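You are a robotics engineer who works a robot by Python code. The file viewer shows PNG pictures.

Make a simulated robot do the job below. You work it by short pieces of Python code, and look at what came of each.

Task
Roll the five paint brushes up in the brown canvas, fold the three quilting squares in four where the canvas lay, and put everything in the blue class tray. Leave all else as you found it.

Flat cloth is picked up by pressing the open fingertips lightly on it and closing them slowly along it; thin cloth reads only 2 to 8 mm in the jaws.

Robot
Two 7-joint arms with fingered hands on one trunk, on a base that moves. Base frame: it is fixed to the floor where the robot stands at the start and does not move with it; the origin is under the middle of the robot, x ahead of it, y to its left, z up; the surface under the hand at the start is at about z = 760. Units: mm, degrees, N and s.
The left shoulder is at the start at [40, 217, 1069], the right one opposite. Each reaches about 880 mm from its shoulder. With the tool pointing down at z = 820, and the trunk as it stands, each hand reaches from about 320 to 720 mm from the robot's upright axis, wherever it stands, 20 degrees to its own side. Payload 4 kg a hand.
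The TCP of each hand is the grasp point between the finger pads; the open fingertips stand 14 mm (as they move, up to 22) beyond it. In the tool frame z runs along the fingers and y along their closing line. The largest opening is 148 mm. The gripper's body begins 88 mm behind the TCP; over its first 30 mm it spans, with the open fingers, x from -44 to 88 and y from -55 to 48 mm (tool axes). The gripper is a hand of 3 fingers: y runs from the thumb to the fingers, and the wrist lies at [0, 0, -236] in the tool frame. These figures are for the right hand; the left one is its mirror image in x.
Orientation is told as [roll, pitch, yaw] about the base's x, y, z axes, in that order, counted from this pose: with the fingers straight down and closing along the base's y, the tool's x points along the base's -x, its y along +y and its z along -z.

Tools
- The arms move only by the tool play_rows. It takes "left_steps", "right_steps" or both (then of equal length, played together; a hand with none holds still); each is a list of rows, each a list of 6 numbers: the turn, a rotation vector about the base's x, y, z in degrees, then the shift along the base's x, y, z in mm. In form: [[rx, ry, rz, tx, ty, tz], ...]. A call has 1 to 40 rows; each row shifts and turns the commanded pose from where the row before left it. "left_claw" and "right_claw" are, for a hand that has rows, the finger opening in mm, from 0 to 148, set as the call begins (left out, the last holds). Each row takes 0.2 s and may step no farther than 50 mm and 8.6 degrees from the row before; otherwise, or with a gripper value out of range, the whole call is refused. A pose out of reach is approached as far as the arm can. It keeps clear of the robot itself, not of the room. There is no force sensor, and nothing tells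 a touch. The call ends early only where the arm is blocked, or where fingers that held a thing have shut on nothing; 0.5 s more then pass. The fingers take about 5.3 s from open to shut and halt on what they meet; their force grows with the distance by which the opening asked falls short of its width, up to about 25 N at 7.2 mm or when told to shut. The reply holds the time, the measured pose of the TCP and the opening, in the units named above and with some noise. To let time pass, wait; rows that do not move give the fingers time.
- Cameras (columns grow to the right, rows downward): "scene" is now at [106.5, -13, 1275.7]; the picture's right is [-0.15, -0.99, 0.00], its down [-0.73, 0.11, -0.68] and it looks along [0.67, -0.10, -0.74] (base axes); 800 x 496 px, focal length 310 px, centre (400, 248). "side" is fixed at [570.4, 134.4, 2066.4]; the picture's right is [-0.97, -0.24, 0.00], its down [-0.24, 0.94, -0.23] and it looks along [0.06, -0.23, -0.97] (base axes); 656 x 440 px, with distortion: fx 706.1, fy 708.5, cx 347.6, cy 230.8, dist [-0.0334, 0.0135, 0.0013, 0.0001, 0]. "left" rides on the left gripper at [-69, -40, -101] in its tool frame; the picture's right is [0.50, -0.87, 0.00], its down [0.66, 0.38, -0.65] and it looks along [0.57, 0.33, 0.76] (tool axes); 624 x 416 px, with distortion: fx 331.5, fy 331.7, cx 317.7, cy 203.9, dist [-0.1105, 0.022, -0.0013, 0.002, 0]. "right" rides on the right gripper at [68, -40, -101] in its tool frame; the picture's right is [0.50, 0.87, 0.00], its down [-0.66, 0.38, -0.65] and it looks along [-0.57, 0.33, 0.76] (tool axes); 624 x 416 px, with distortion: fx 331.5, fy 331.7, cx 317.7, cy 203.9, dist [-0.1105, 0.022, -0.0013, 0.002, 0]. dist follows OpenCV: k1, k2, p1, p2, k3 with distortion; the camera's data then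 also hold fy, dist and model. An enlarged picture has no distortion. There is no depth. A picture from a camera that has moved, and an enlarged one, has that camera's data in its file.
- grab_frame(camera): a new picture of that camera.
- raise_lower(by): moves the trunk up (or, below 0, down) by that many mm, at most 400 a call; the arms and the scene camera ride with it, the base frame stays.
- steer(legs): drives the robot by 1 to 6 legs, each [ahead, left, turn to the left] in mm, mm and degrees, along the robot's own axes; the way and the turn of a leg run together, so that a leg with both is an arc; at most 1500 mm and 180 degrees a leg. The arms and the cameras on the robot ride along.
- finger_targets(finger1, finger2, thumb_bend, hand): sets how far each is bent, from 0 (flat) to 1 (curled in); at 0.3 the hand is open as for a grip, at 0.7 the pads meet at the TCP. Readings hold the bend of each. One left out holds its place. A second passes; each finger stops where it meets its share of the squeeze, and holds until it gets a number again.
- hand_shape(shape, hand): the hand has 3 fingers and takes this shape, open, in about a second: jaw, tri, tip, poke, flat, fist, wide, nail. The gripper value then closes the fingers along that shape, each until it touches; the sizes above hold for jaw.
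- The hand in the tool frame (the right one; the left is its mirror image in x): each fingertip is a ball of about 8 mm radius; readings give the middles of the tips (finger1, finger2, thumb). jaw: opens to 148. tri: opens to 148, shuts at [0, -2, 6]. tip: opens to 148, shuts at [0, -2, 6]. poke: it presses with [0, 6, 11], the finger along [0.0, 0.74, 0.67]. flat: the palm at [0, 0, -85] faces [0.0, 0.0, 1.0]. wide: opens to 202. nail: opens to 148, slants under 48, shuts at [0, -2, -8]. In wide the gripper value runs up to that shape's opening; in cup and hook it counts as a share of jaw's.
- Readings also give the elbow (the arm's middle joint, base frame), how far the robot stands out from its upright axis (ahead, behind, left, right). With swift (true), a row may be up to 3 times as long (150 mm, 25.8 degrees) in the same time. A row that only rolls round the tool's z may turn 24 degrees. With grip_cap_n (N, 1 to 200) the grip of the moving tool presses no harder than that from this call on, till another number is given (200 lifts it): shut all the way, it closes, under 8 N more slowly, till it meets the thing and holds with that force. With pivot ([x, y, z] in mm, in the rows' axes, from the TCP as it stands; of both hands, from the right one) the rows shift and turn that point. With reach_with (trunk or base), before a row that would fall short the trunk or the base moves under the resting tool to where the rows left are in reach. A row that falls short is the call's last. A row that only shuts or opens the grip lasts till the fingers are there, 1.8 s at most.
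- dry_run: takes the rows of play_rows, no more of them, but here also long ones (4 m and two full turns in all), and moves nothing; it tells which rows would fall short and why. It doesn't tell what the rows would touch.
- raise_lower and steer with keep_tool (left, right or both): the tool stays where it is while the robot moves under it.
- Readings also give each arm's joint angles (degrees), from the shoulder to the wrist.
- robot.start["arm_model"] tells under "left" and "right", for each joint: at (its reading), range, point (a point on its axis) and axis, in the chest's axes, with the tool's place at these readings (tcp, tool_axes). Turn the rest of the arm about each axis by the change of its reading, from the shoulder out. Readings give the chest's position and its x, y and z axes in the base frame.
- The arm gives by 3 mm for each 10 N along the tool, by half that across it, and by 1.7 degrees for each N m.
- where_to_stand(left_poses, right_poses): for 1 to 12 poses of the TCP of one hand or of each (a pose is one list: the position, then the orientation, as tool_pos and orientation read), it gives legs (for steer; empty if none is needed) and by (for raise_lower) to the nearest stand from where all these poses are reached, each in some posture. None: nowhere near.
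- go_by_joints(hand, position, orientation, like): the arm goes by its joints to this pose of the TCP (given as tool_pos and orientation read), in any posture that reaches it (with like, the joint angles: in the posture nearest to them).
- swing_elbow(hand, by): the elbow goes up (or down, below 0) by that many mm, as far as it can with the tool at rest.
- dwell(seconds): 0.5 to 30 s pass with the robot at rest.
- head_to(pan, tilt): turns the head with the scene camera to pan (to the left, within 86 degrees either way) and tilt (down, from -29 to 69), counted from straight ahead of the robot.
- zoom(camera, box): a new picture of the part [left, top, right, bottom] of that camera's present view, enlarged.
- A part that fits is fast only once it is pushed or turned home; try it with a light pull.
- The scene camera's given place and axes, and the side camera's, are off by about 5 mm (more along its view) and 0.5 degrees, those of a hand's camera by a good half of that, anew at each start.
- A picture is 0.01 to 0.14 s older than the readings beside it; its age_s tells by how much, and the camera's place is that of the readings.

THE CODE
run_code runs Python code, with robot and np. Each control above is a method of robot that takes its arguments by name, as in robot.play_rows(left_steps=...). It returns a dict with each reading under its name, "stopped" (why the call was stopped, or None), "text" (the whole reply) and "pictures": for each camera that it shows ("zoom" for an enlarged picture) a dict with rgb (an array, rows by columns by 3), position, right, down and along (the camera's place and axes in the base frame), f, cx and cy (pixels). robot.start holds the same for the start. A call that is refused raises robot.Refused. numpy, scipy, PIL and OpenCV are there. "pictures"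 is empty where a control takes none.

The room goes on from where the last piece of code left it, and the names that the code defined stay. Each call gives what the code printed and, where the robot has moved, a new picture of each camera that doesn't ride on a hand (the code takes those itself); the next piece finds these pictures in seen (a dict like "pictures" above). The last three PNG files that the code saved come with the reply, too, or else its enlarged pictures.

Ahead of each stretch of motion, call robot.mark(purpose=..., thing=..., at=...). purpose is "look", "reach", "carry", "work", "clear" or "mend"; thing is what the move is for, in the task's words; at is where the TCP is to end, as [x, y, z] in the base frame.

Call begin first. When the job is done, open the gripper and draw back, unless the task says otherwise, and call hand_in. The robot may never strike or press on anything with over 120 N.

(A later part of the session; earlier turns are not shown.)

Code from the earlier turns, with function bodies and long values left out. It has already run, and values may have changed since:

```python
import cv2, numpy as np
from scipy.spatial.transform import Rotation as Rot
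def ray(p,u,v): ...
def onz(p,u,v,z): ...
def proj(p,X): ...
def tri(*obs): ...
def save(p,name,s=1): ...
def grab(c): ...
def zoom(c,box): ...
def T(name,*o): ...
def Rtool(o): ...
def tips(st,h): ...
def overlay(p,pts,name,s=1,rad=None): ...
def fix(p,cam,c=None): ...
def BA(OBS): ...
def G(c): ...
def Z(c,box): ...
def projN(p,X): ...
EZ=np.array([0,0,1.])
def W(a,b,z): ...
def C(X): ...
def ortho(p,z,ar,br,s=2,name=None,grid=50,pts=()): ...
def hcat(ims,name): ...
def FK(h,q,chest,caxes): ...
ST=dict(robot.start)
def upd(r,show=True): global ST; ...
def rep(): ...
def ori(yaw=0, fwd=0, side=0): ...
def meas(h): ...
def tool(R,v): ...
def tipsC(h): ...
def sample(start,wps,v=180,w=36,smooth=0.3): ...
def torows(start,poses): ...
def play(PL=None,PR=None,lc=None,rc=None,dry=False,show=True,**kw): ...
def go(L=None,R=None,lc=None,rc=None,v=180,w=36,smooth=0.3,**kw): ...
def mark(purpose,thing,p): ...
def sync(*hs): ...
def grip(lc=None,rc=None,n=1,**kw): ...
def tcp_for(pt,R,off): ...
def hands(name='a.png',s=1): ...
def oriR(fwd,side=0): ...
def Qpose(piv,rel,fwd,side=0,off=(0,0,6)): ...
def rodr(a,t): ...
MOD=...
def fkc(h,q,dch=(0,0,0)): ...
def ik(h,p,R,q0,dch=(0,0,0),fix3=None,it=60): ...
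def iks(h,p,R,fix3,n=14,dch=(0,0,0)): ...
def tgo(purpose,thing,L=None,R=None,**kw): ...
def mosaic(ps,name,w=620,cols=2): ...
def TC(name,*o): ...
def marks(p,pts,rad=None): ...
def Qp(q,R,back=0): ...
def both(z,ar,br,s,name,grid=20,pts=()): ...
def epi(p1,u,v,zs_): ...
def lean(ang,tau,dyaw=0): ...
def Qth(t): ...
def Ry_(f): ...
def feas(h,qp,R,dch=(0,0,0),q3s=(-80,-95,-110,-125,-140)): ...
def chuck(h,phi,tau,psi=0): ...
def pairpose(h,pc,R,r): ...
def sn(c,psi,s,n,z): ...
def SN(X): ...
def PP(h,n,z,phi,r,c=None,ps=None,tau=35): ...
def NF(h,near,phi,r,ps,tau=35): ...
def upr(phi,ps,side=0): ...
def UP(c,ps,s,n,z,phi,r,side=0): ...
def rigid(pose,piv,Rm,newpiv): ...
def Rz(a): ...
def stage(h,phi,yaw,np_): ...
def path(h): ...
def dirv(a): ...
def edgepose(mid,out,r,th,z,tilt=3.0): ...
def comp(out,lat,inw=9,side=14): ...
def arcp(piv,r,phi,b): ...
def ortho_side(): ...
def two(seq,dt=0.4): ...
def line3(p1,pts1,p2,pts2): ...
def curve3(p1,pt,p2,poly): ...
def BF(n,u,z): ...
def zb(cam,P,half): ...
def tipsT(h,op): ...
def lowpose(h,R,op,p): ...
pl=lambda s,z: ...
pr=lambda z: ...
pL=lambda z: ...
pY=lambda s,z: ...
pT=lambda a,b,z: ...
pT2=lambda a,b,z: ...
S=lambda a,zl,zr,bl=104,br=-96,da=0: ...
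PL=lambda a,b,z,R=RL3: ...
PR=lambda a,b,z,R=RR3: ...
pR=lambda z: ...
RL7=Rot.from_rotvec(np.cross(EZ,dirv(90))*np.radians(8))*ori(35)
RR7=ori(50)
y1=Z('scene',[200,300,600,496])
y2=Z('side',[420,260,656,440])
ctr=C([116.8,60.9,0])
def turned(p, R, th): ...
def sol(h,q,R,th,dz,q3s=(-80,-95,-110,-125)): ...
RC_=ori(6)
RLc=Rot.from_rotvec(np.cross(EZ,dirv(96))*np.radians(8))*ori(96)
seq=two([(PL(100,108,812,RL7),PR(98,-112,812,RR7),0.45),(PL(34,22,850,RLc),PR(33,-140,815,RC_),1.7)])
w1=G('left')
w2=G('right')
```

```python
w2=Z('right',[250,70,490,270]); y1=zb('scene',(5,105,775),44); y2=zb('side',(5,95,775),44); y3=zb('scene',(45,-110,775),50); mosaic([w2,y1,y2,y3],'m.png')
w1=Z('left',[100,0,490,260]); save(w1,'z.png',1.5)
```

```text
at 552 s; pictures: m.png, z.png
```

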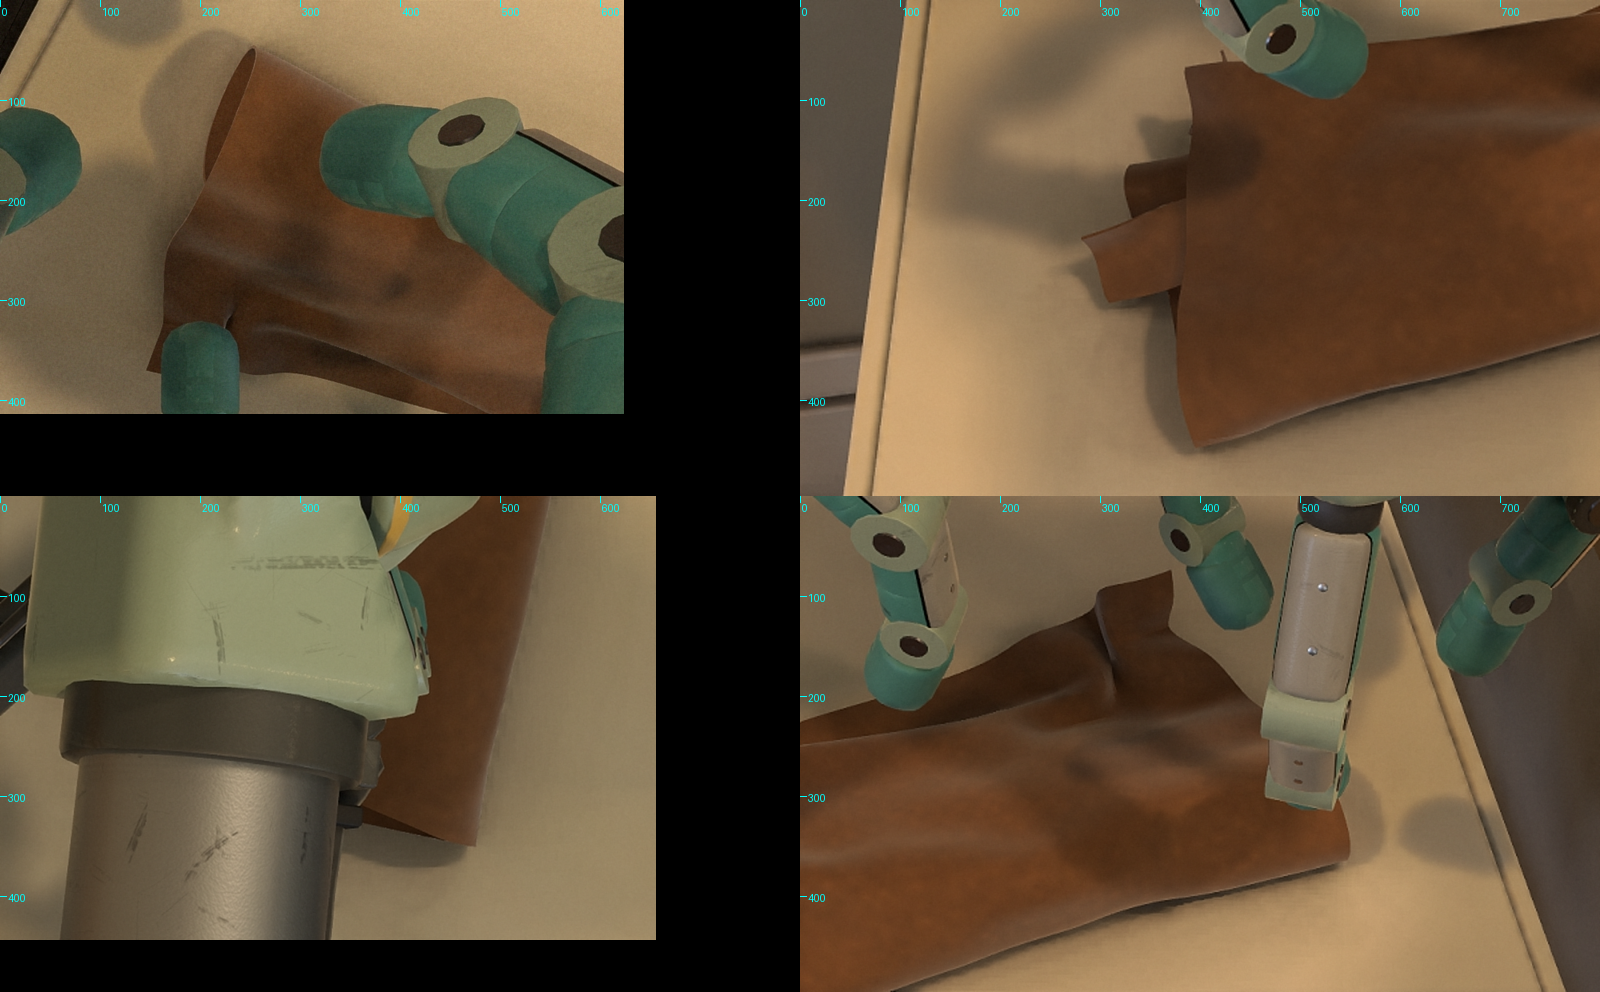

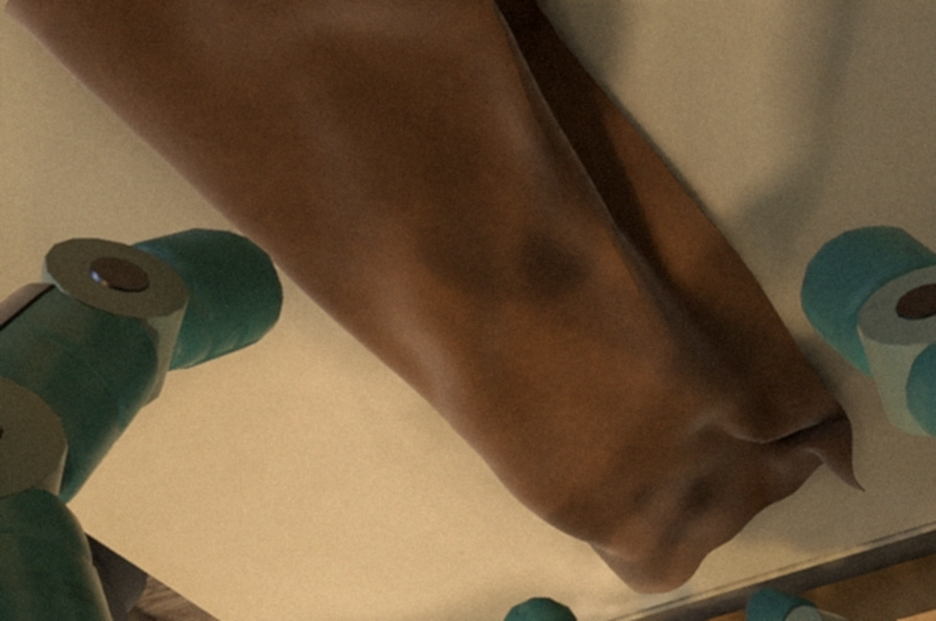

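```python
TC('near end',(w2,253,50),(y3,547,352))
for uv,z in [((230,80),763),((208,150),763),((205,185),776),((165,252),768),((163,320),764),((147,370),765),((350,100),770),((398,285),785),((310,245),780)]: print(uv,z,C(onz(w2,*uv,z)))
TC('dimple',(w2,398,285),(y3,283,272))
TC('dimple2',(w2,310,245),(y3,368,248))
ys=zb('side',(30,-60,775),70); 
for uv in [(10,15),(250,235),(400,370),(510,495),(590,545)]: print('near',C(onz(w1,uv[0]/1.5,uv[1]/1.5,770)))
for uv in [(500,10),(560,140),(610,225),(680,310)]: print('crest',C(onz(w1,uv[0]/1.5,uv[1]/1.5,778)))
for uv in [(545,15),(640,130),(760,285),(845,410)]: print('edge',C(onz(w1,uv[0]/1.5,uv[1]/1.5,763)))
ortho(G('left'),772,(-60,130),(-170,60),3,'z.png',grid=20)
```

```text
near end [  10.7 -141.4  768.8] [0.2, 0.2]
(230, 80) 763 [  21.4 -139.7  763. ]
(208, 150) 763 [  40.6 -132.6  763. ]
(205, 185) 776 [  43.3 -131.6  776. ]
(165, 252) 768 [  73.  -124.7  768. ]
(163, 320) 764 [  99.9 -107.8  764. ]
(147, 370) 765 [122.8 -99.4 765. ]
(350, 100) 770 [   6.2 -115.   770. ]
(398, 285) 785 [ 33.9 -73.8 785. ]
(310, 245) 780 [ 40.1 -99.3 780. ]
dimple [ 33.2 -75.  786.4] [0.0, 0.0]
dimple2 [ 40.6 -99.4 781.4] [1.2, 1.2]
near [-36.9 106.8 770. ]
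near [-25.8  48.6 770. ]
near [-15.  -5. 770.]
near [ -9.8 -71.3 770. ]
near [   5.5 -113.1  770. ]
crest [ 53.1  67.8 778. ]
crest [ 54.4  39.4 778. ]
crest [ 57.8  15.2 778. ]
crest [ 67.  -16.9 778. ]
edge [ 60.5  59.1 763. ]
edge [ 72.   26.9 763. ]
edge [ 90.7 -30.5 763. ]
edge [108.4 -94.2 763. ]
at 555 s; pictures: z.png
```

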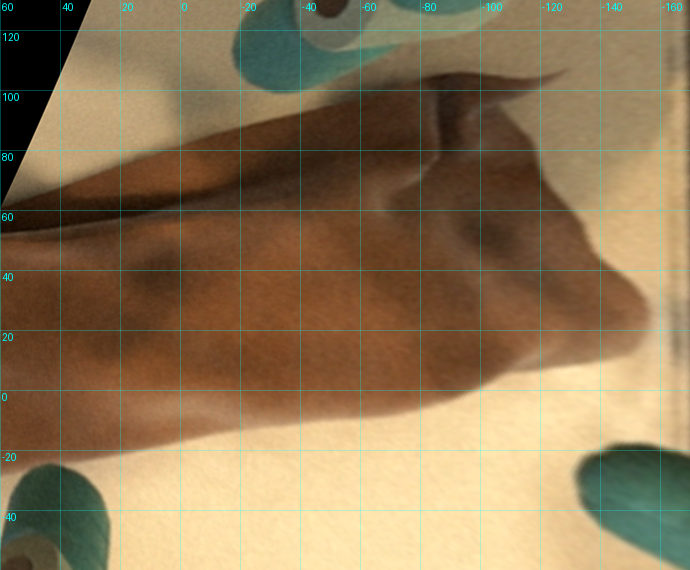

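```python
un=np.array([-0.174,0.985,0]); nn=np.array([0.985,0.174,0])
RC_=ori(10); c0=np.array([29.+1.2,-139,0])
pc=lambda s,z,R=RC_: Qp(c0+un*s+[0,0,z],R)
r=tgo('reach','rolled canvas',R=[pc(0,785),(*pc(0,772),40),(*pc(0,768.3),20)],v=90,smooth=0.15)
w1=Z('right',[200,60,500,260]); print(tipsC('right'))
r=go(R=[(*pc(14,768.5),8.5),('wait',0.4)],rc=0,smooth=0.1,grip_cap_n=200)
print(tipsC('right'))
w2=Z('right',[200,60,500,260]); y1=zb('scene',(25,-110,775),50); y2=Z('left',[250,100,490,260]); mosaic([w1,w2,y1,y2],'m.png')
```

```text
right [  28.8 -138.9  774.9] err [-1.4  0.1  0.6] [-0.1 -0.  -0.2] grip 53.8 tipz [769.1 769.5 770.3] q [  96   30 -109   98 -113   87  122] elb [-108. -372. 1092.]
[[  -3.5 -126.8  769.1]
 [  55.2 -116.5  769.5]
 [  35.  -171.9  770.3]]
right [  26.6 -124.4  775.7] err [-1.2  0.8  1.2] [-0.1 -0.1 -0.2] grip 0.0 tipz [768.6 769.7 768.3] q [  95   28 -108   98 -114   88  123] elb [-104. -362. 1091.]
[[  19.  -121.3  768.6]
 [  34.7 -117.5  769.7]
 [  28.  -131.7  768.3]]
at 563 s; pictures: scene, side, m.png
```

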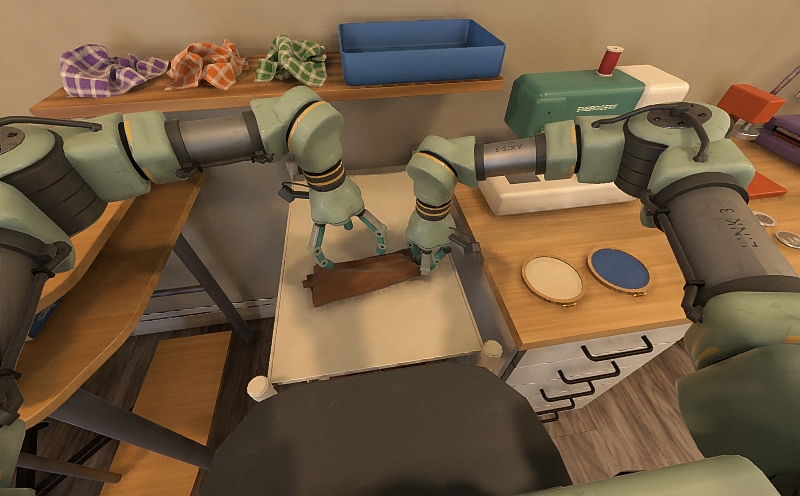

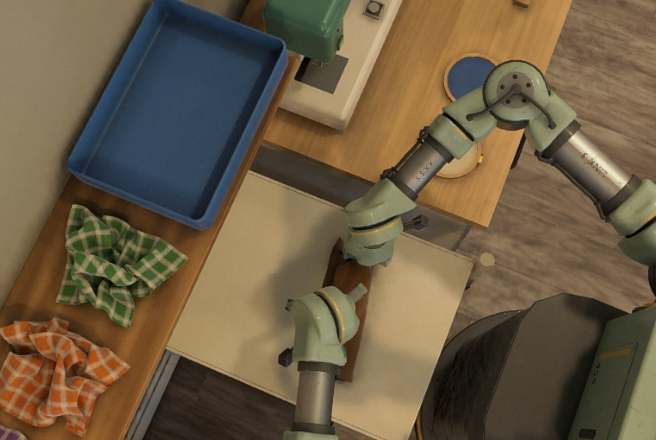

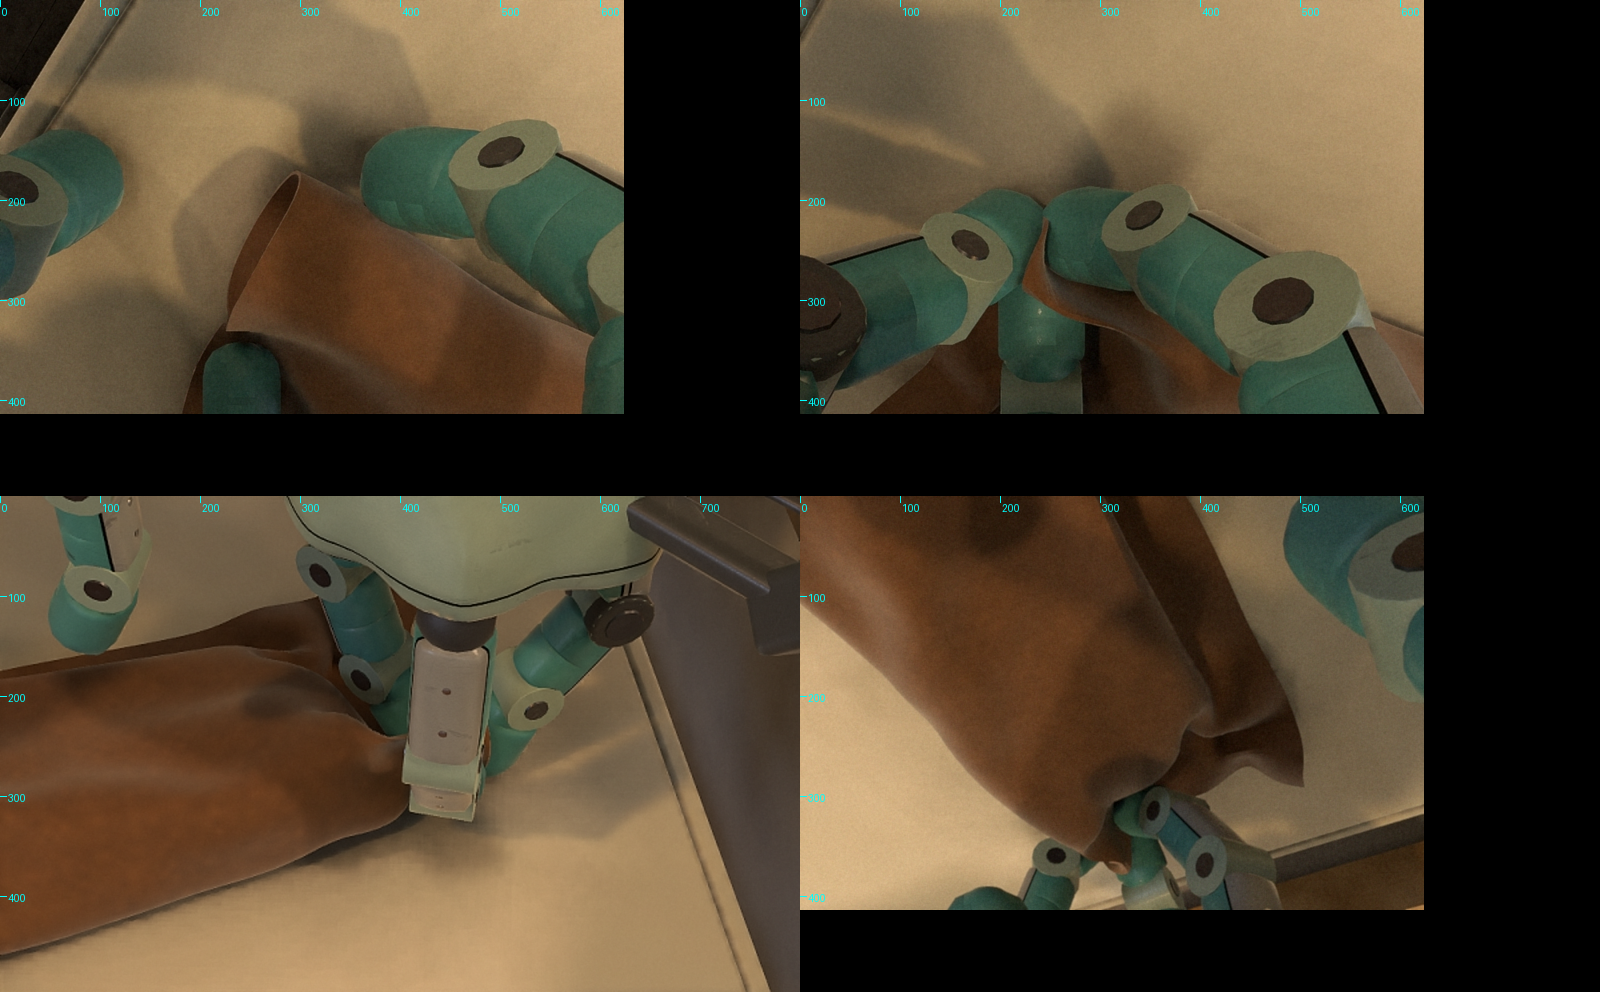

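```python
RC2=Rot.from_rotvec(np.cross(EZ,-un)*np.radians(14))*RC_
r=tgo('carry','rolled canvas',R=[(*pc(17,785,RC_),35),(*pc(21,802,RC2),35)],smooth=0.2)
w2=Z('right',[170,60,560,320]); y1=zb('scene',(25,-20,775),110); y2=Z('left',[100,0,520,280]); y3=zb('scene',(25,-100,790),45); mosaic([w2,y1,y2,y3],'m.png')
```

```text
right [  25.6 -119.3  807.2] err [-1.2  0.5 -0.6] [-0.2 -0.  -0.2] grip 0.0 tipz [801.9 802.5 798.5] q [  93   36 -100   98 -104   83  116] elb [-124. -403. 1081.]
at 566 s; pictures: scene, side, m.png
```

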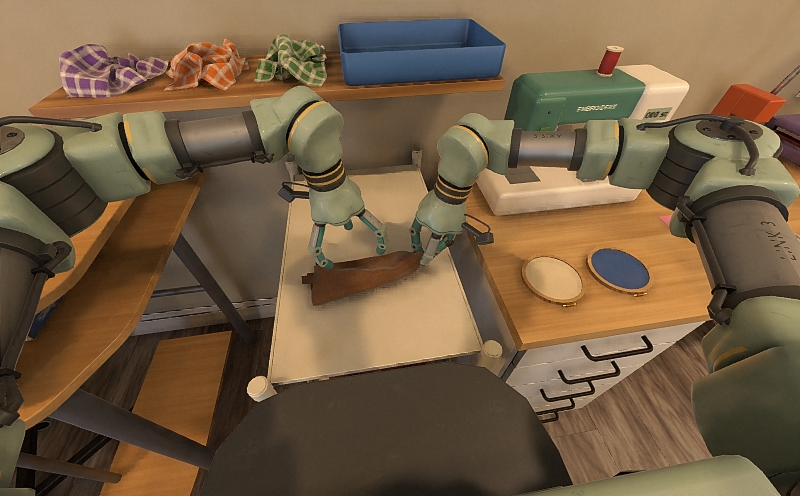

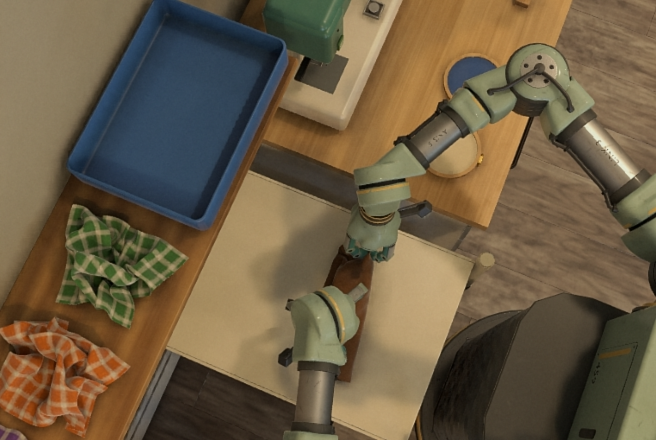

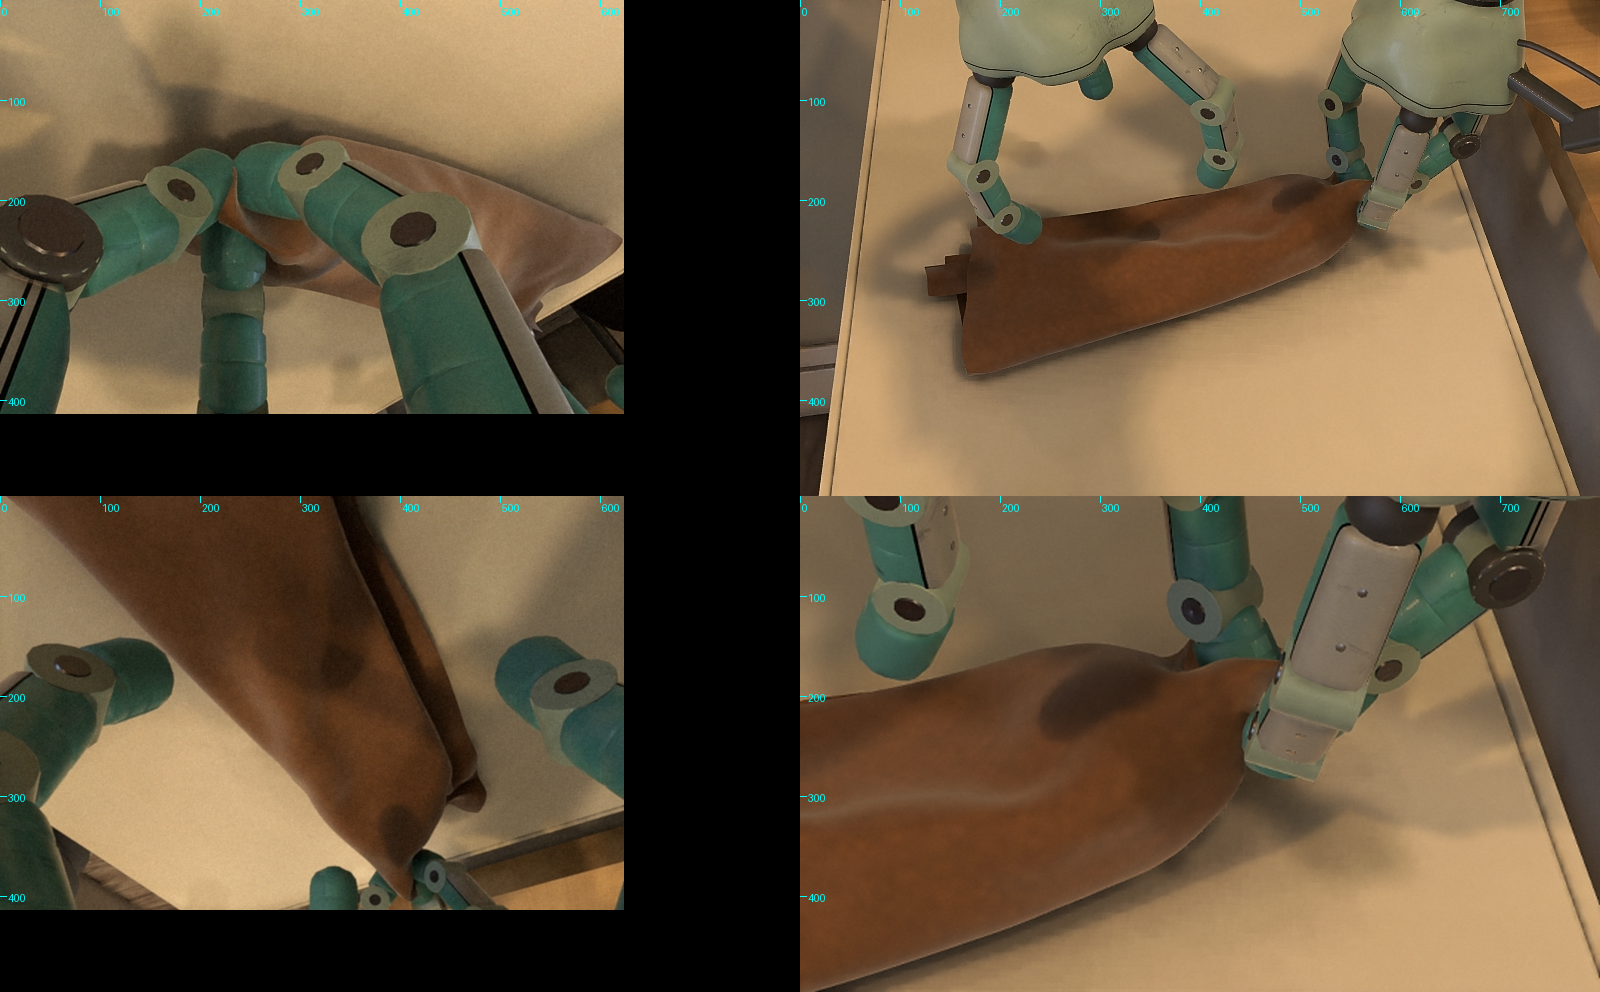

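```python
RC3=Rot.from_rotvec(np.cross(EZ,-un)*np.radians(24))*RC_
r=tgo('carry','rolled canvas',R=[(*pc(27,832,RC3),35)],smooth=0.2)
w2=Z('right',[170,60,620,360]); y1=zb('scene',(25,-20,775),110); y2=Z('left',[100,0,520,280]); y3=zb('side',(25,-20,790),90); mosaic([w2,y1,y2,y3],'m.png')
```

```text
right [  24.7 -113.8  836.6] err [-1.2  1.  -0.9] [-0.4  0.  -0.2] grip 0.0 tipz [832.4 833.  827.3] q [ 91  40 -94  97 -96  82 111] elb [-138. -424. 1074.]
at 572 s; pictures: scene, side, m.png
```

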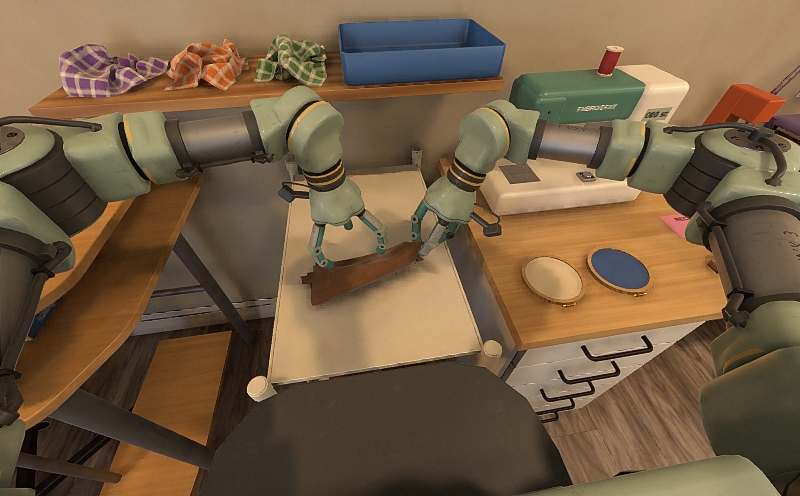

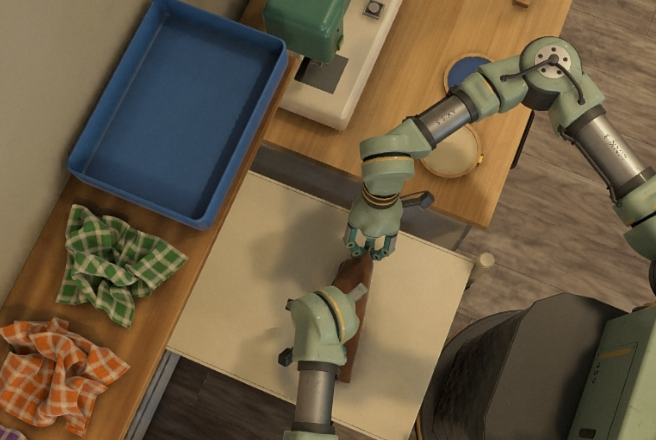

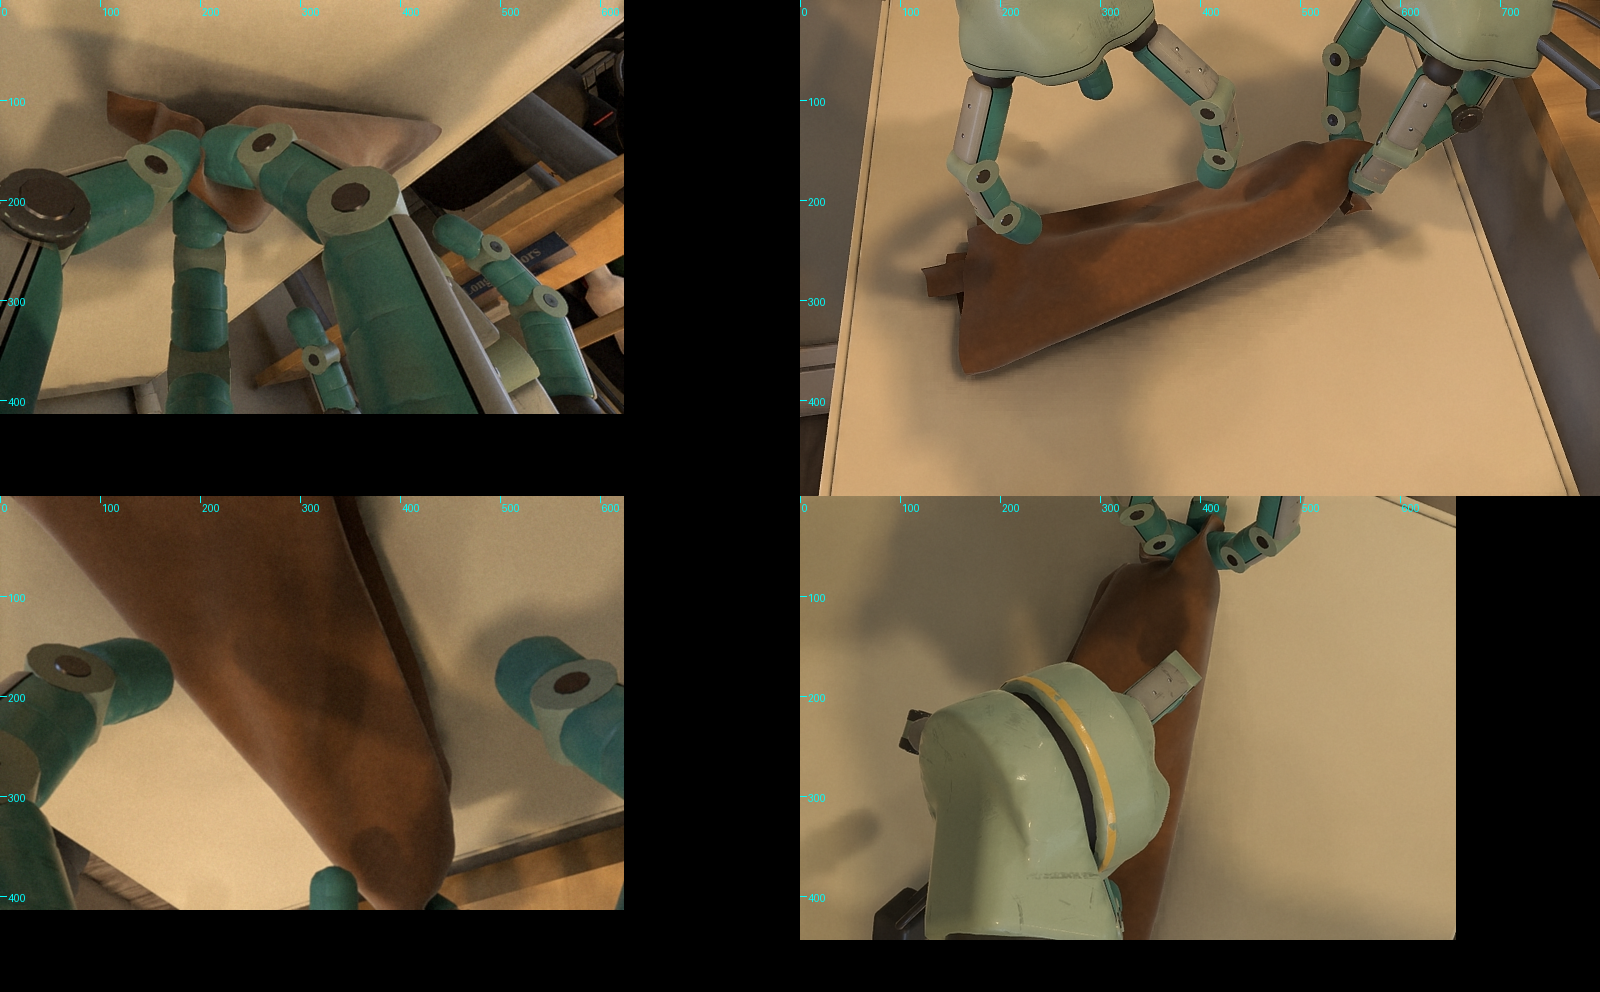

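```python
polyS=[(420,90),(416,130),(400,210),(385,280),(372,340),(352,435)]
def cv(p1,pt,p2,poly,zr=(758,850)):
    best=None
    for z in np.arange(*zr,0.25):
        X=onz(p1,pt[0],pt[1],z); q=np.array(proj(p2,X)).ravel()
        for A_,B_ in zip(poly[:-1],poly[1:]):
            A_=np.array(A_,float);B_=np.array(B_,float); t=np.clip((q-A_)@(B_-A_)/((B_-A_)@(B_-A_)),0,1); d=np.linalg.norm(q-A_-t*(B_-A_))
            if best is None or d<best[0]: best=(round(d,1),C(X))
    return best
for pt in [(230,350),(300,322),(370,293),(440,263),(500,236)]: print(pt,cv(y1,pt,y3,polyS))
for pt in [(40,30),(110,110),(200,210),(290,315)]: print('Lcam near',pt,cv(y2,pt,y3,polyS))
for pt in [(358,5),(395,100),(425,190),(445,260)]: print('far edge',C(onz(y2,*pt,765)))
polyF=[(245,218),(330,198),(410,182),(450,163),(500,146)]
for pt in [(335,5),(370,90),(410,190),(440,270)]: print('crest',pt,cv(y2,pt,y1,polyF))
print(tipsC('left'))
```

```text
(230, 350) (np.float64(12.7), array([-28.5,  75.8, 775.2]))
(300, 322) (np.float64(0.2), array([-20.1,  38.2, 781. ]))
(370, 293) (np.float64(0.2), array([-13. ,  -0.2, 789.5]))
(440, 263) (np.float64(0.1), array([ -5.6, -38.9, 798.8]))
(500, 236) (np.float64(0.1), array([  1. , -72.3, 807.5]))
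Lcam near (40, 30) (np.float64(57.7), array([-26.3,  98.3, 780.2]))
Lcam near (110, 110) (np.float64(0.0), array([-26. ,  69.2, 779. ]))
Lcam near (200, 210) (np.float64(0.1), array([-17.4,  24.8, 790. ]))
Lcam near (290, 315) (np.float64(0.1), array([ -6.8, -33.5, 806.8]))
far edge [ 67.8  57.5 765. ]
far edge [ 69.5  20.4 765. ]
far edge [ 69.5 -26.8 765. ]
far edge [ 67.8 -76.2 765. ]
crest (335, 5) (np.float64(0.0), array([ 60.9,  64.1, 777. ]))
crest (370, 90) (np.float64(0.1), array([ 62. ,  35.6, 781. ]))
crest (410, 190) (np.float64(0.0), array([ 63.3,  -7.9, 786.2]))
crest (440, 270) (np.float64(0.0), array([ 63.8, -47.5, 798. ]))
[[  2.   67.1 841.9]
 [ 12.4 -28.9 856.2]
 [ 90.7  27.4 849.6]]
at 572 s; pictures: none, as the robot has not moved
```

```python
RLc=Rot.from_rotvec(np.cross(EZ,un)*np.radians(6))*ori(100)
cc=np.array([3.3,-2,0])
seq=two([(PL(8,2,822,RLc),pc(30,840,RC3),0.6),(PL(cc[0],cc[1],800,RLc),pc(31,846,RC3),0.5)])
r=tgo('reach','rolled canvas',**seq,smooth=0.2)
print(tipsC('left'))
w2=G('right'); y1=zb('scene',(25,-20,775),110); y2=G('left'); y3=zb('side',(25,-20,790),90); mosaic([w2,y1,y2,y3],'m.png')
```

```text
left [  4.   -2.  805.1] err [ 0.8 -2.1 -1.9] [-0.2  0.1  0.1] grip 96.3 tipz [793.5 804.9 799.5] q [  91   16  -97   97 -117   92   63] elb [ -81.  291. 1074.]
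right [  24.  -109.8  851. ] err [-1.3  1.1 -0.5] [-0.3 -0.1 -0.2] grip 0.0 tipz [846.8 847.4 841.7] q [ 93  39 -94  97 -96  83 111] elb [-137. -423. 1082.]
[[-32.3  40.4 793.5]
 [-14.8 -54.9 804.9]
 [ 59.1   7.2 799.5]]
at 577 s; pictures: scene, side, m.png
```

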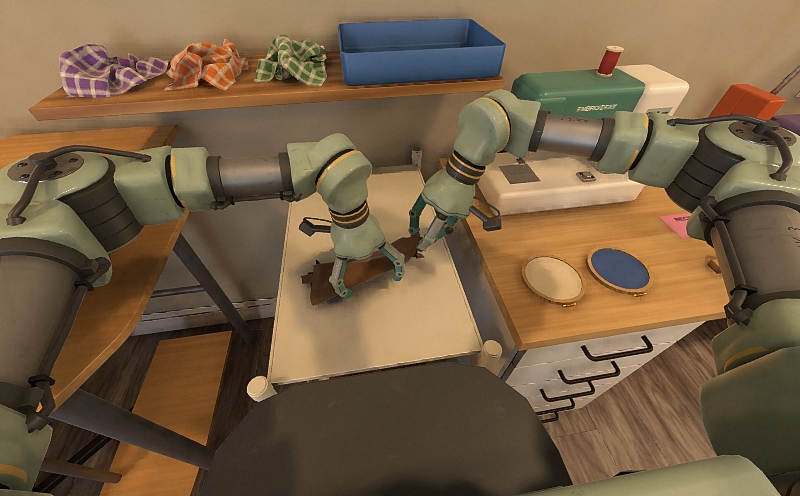

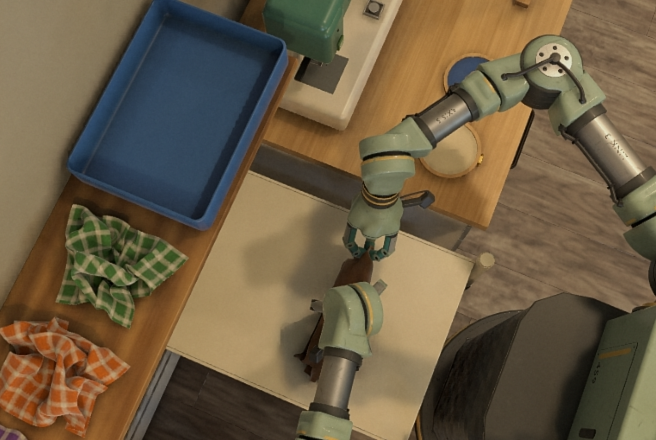

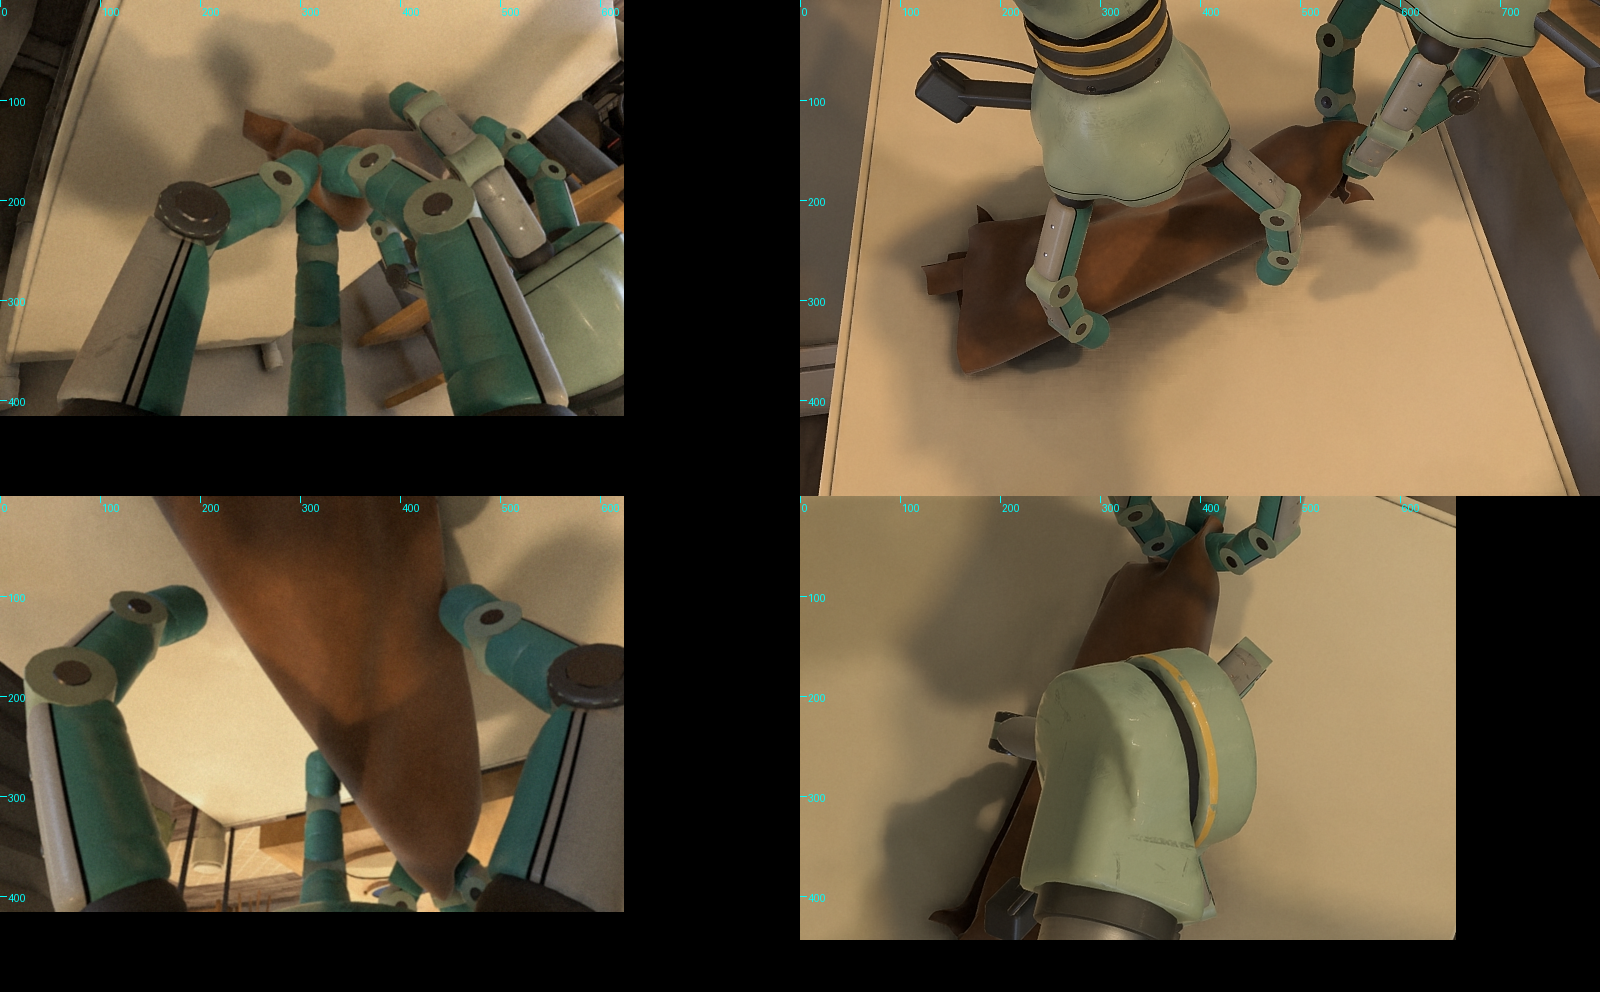

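```python
r=tgo('reach','rolled canvas',L=[(*PL(cc[0]-1,cc[1],777.2,RLc),35)],smooth=0.2)
print(tipsC('left'))
y2=G('left')
r=go(L=[(*PL(cc[0]+2,cc[1],777.2,RLc),2.0)],lc=56,grip_cap_n=6,smooth=0.1)
print(tipsC('left'))
w2=G('right'); y1=zb('scene',(25,-20,775),110); y3=G('left'); mosaic([w2,y1,y2,y3],'m.png')
```

```text
left [  2.9  -2.3 782.2] err [ 0.7 -2.4 -2. ] [-0.2  0.1  0.1] grip 96.3 tipz [770.6 782.  776.6] q [  89   16  -98   96 -119   90   64] elb [ -81.  290. 1059.]
[[-33.4  40.1 770.6]
 [-15.8 -55.2 782. ]
 [ 58.    6.9 776.6]]
left [  5.4  -2.2 781.8] err [ 0.2 -2.3 -2.4] [-0.2  0.1  0.1] grip 42.8 tipz [773.8 778.8 776.1] q [  89   16  -98   96 -119   90   64] elb [ -81.  290. 1059.]
[[-13.4  18.4 773.8]
 [ -3.9 -28.8 778.8]
 [ 35.1   2.2 776.1]]
at 585 s; pictures: scene, side, m.png
```

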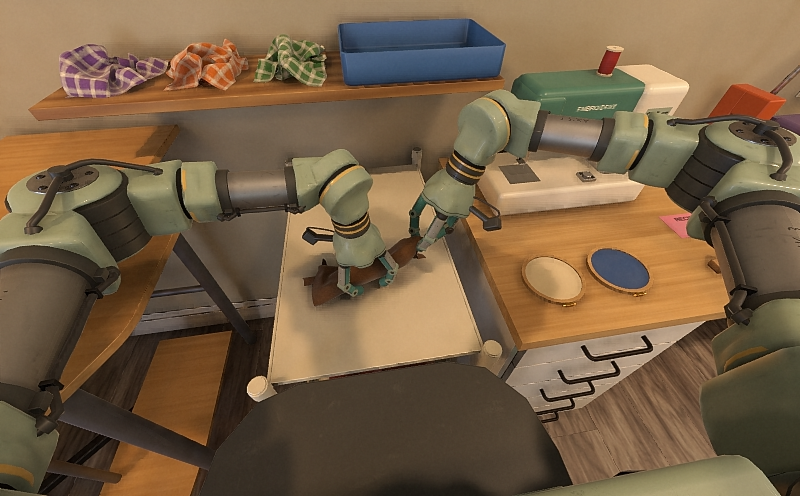

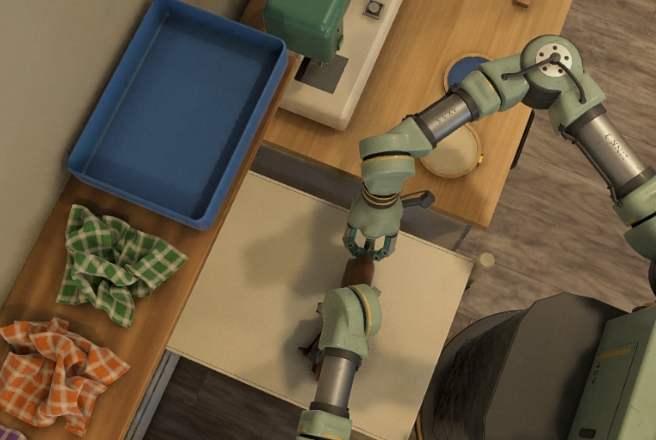

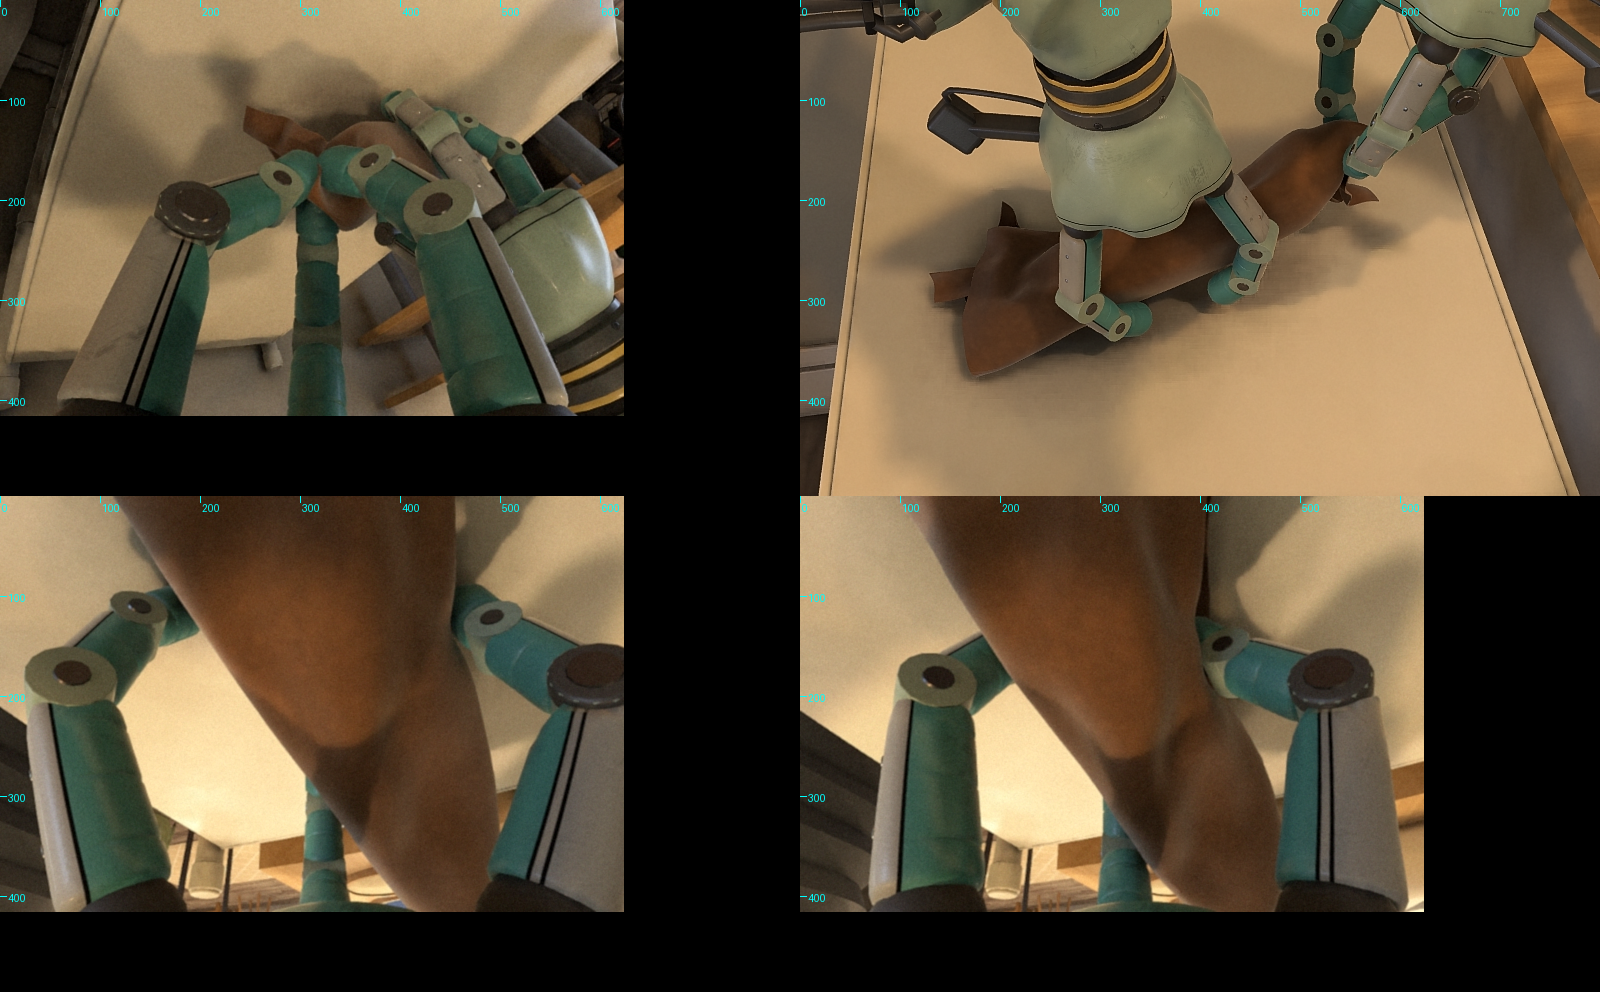

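```python
r=go(L=[(*PL(cc[0]+7,cc[1]+1,777.2,RLc),3.0)],lc=24,grip_cap_n=5,smooth=0.1)
print(tipsC('left'),ST['left_bend'])
w2=G('right'); y1=zb('scene',(15,-10,785),90); y3=G('left'); y2=Z('right',[300,60,540,220]); mosaic([w2,y1,y2,y3],'m.png')
```

```text
left [ 11.   -1.3 781.6] err [ 0.8 -2.4 -2.6] [-0.2  0.1  0.1] grip 21.7 tipz [774.9 778.  776.2] q [  89   16  -98   95 -118   90   62] elb [ -80.  289. 1059.]
[[  0.4  10.7 774.9]
 [  6.8 -16.2 778. ]
 [ 28.1   1.  776.2]] [0.66, 0.66, 0.64]
at 590 s; pictures: scene, side, m.png
```

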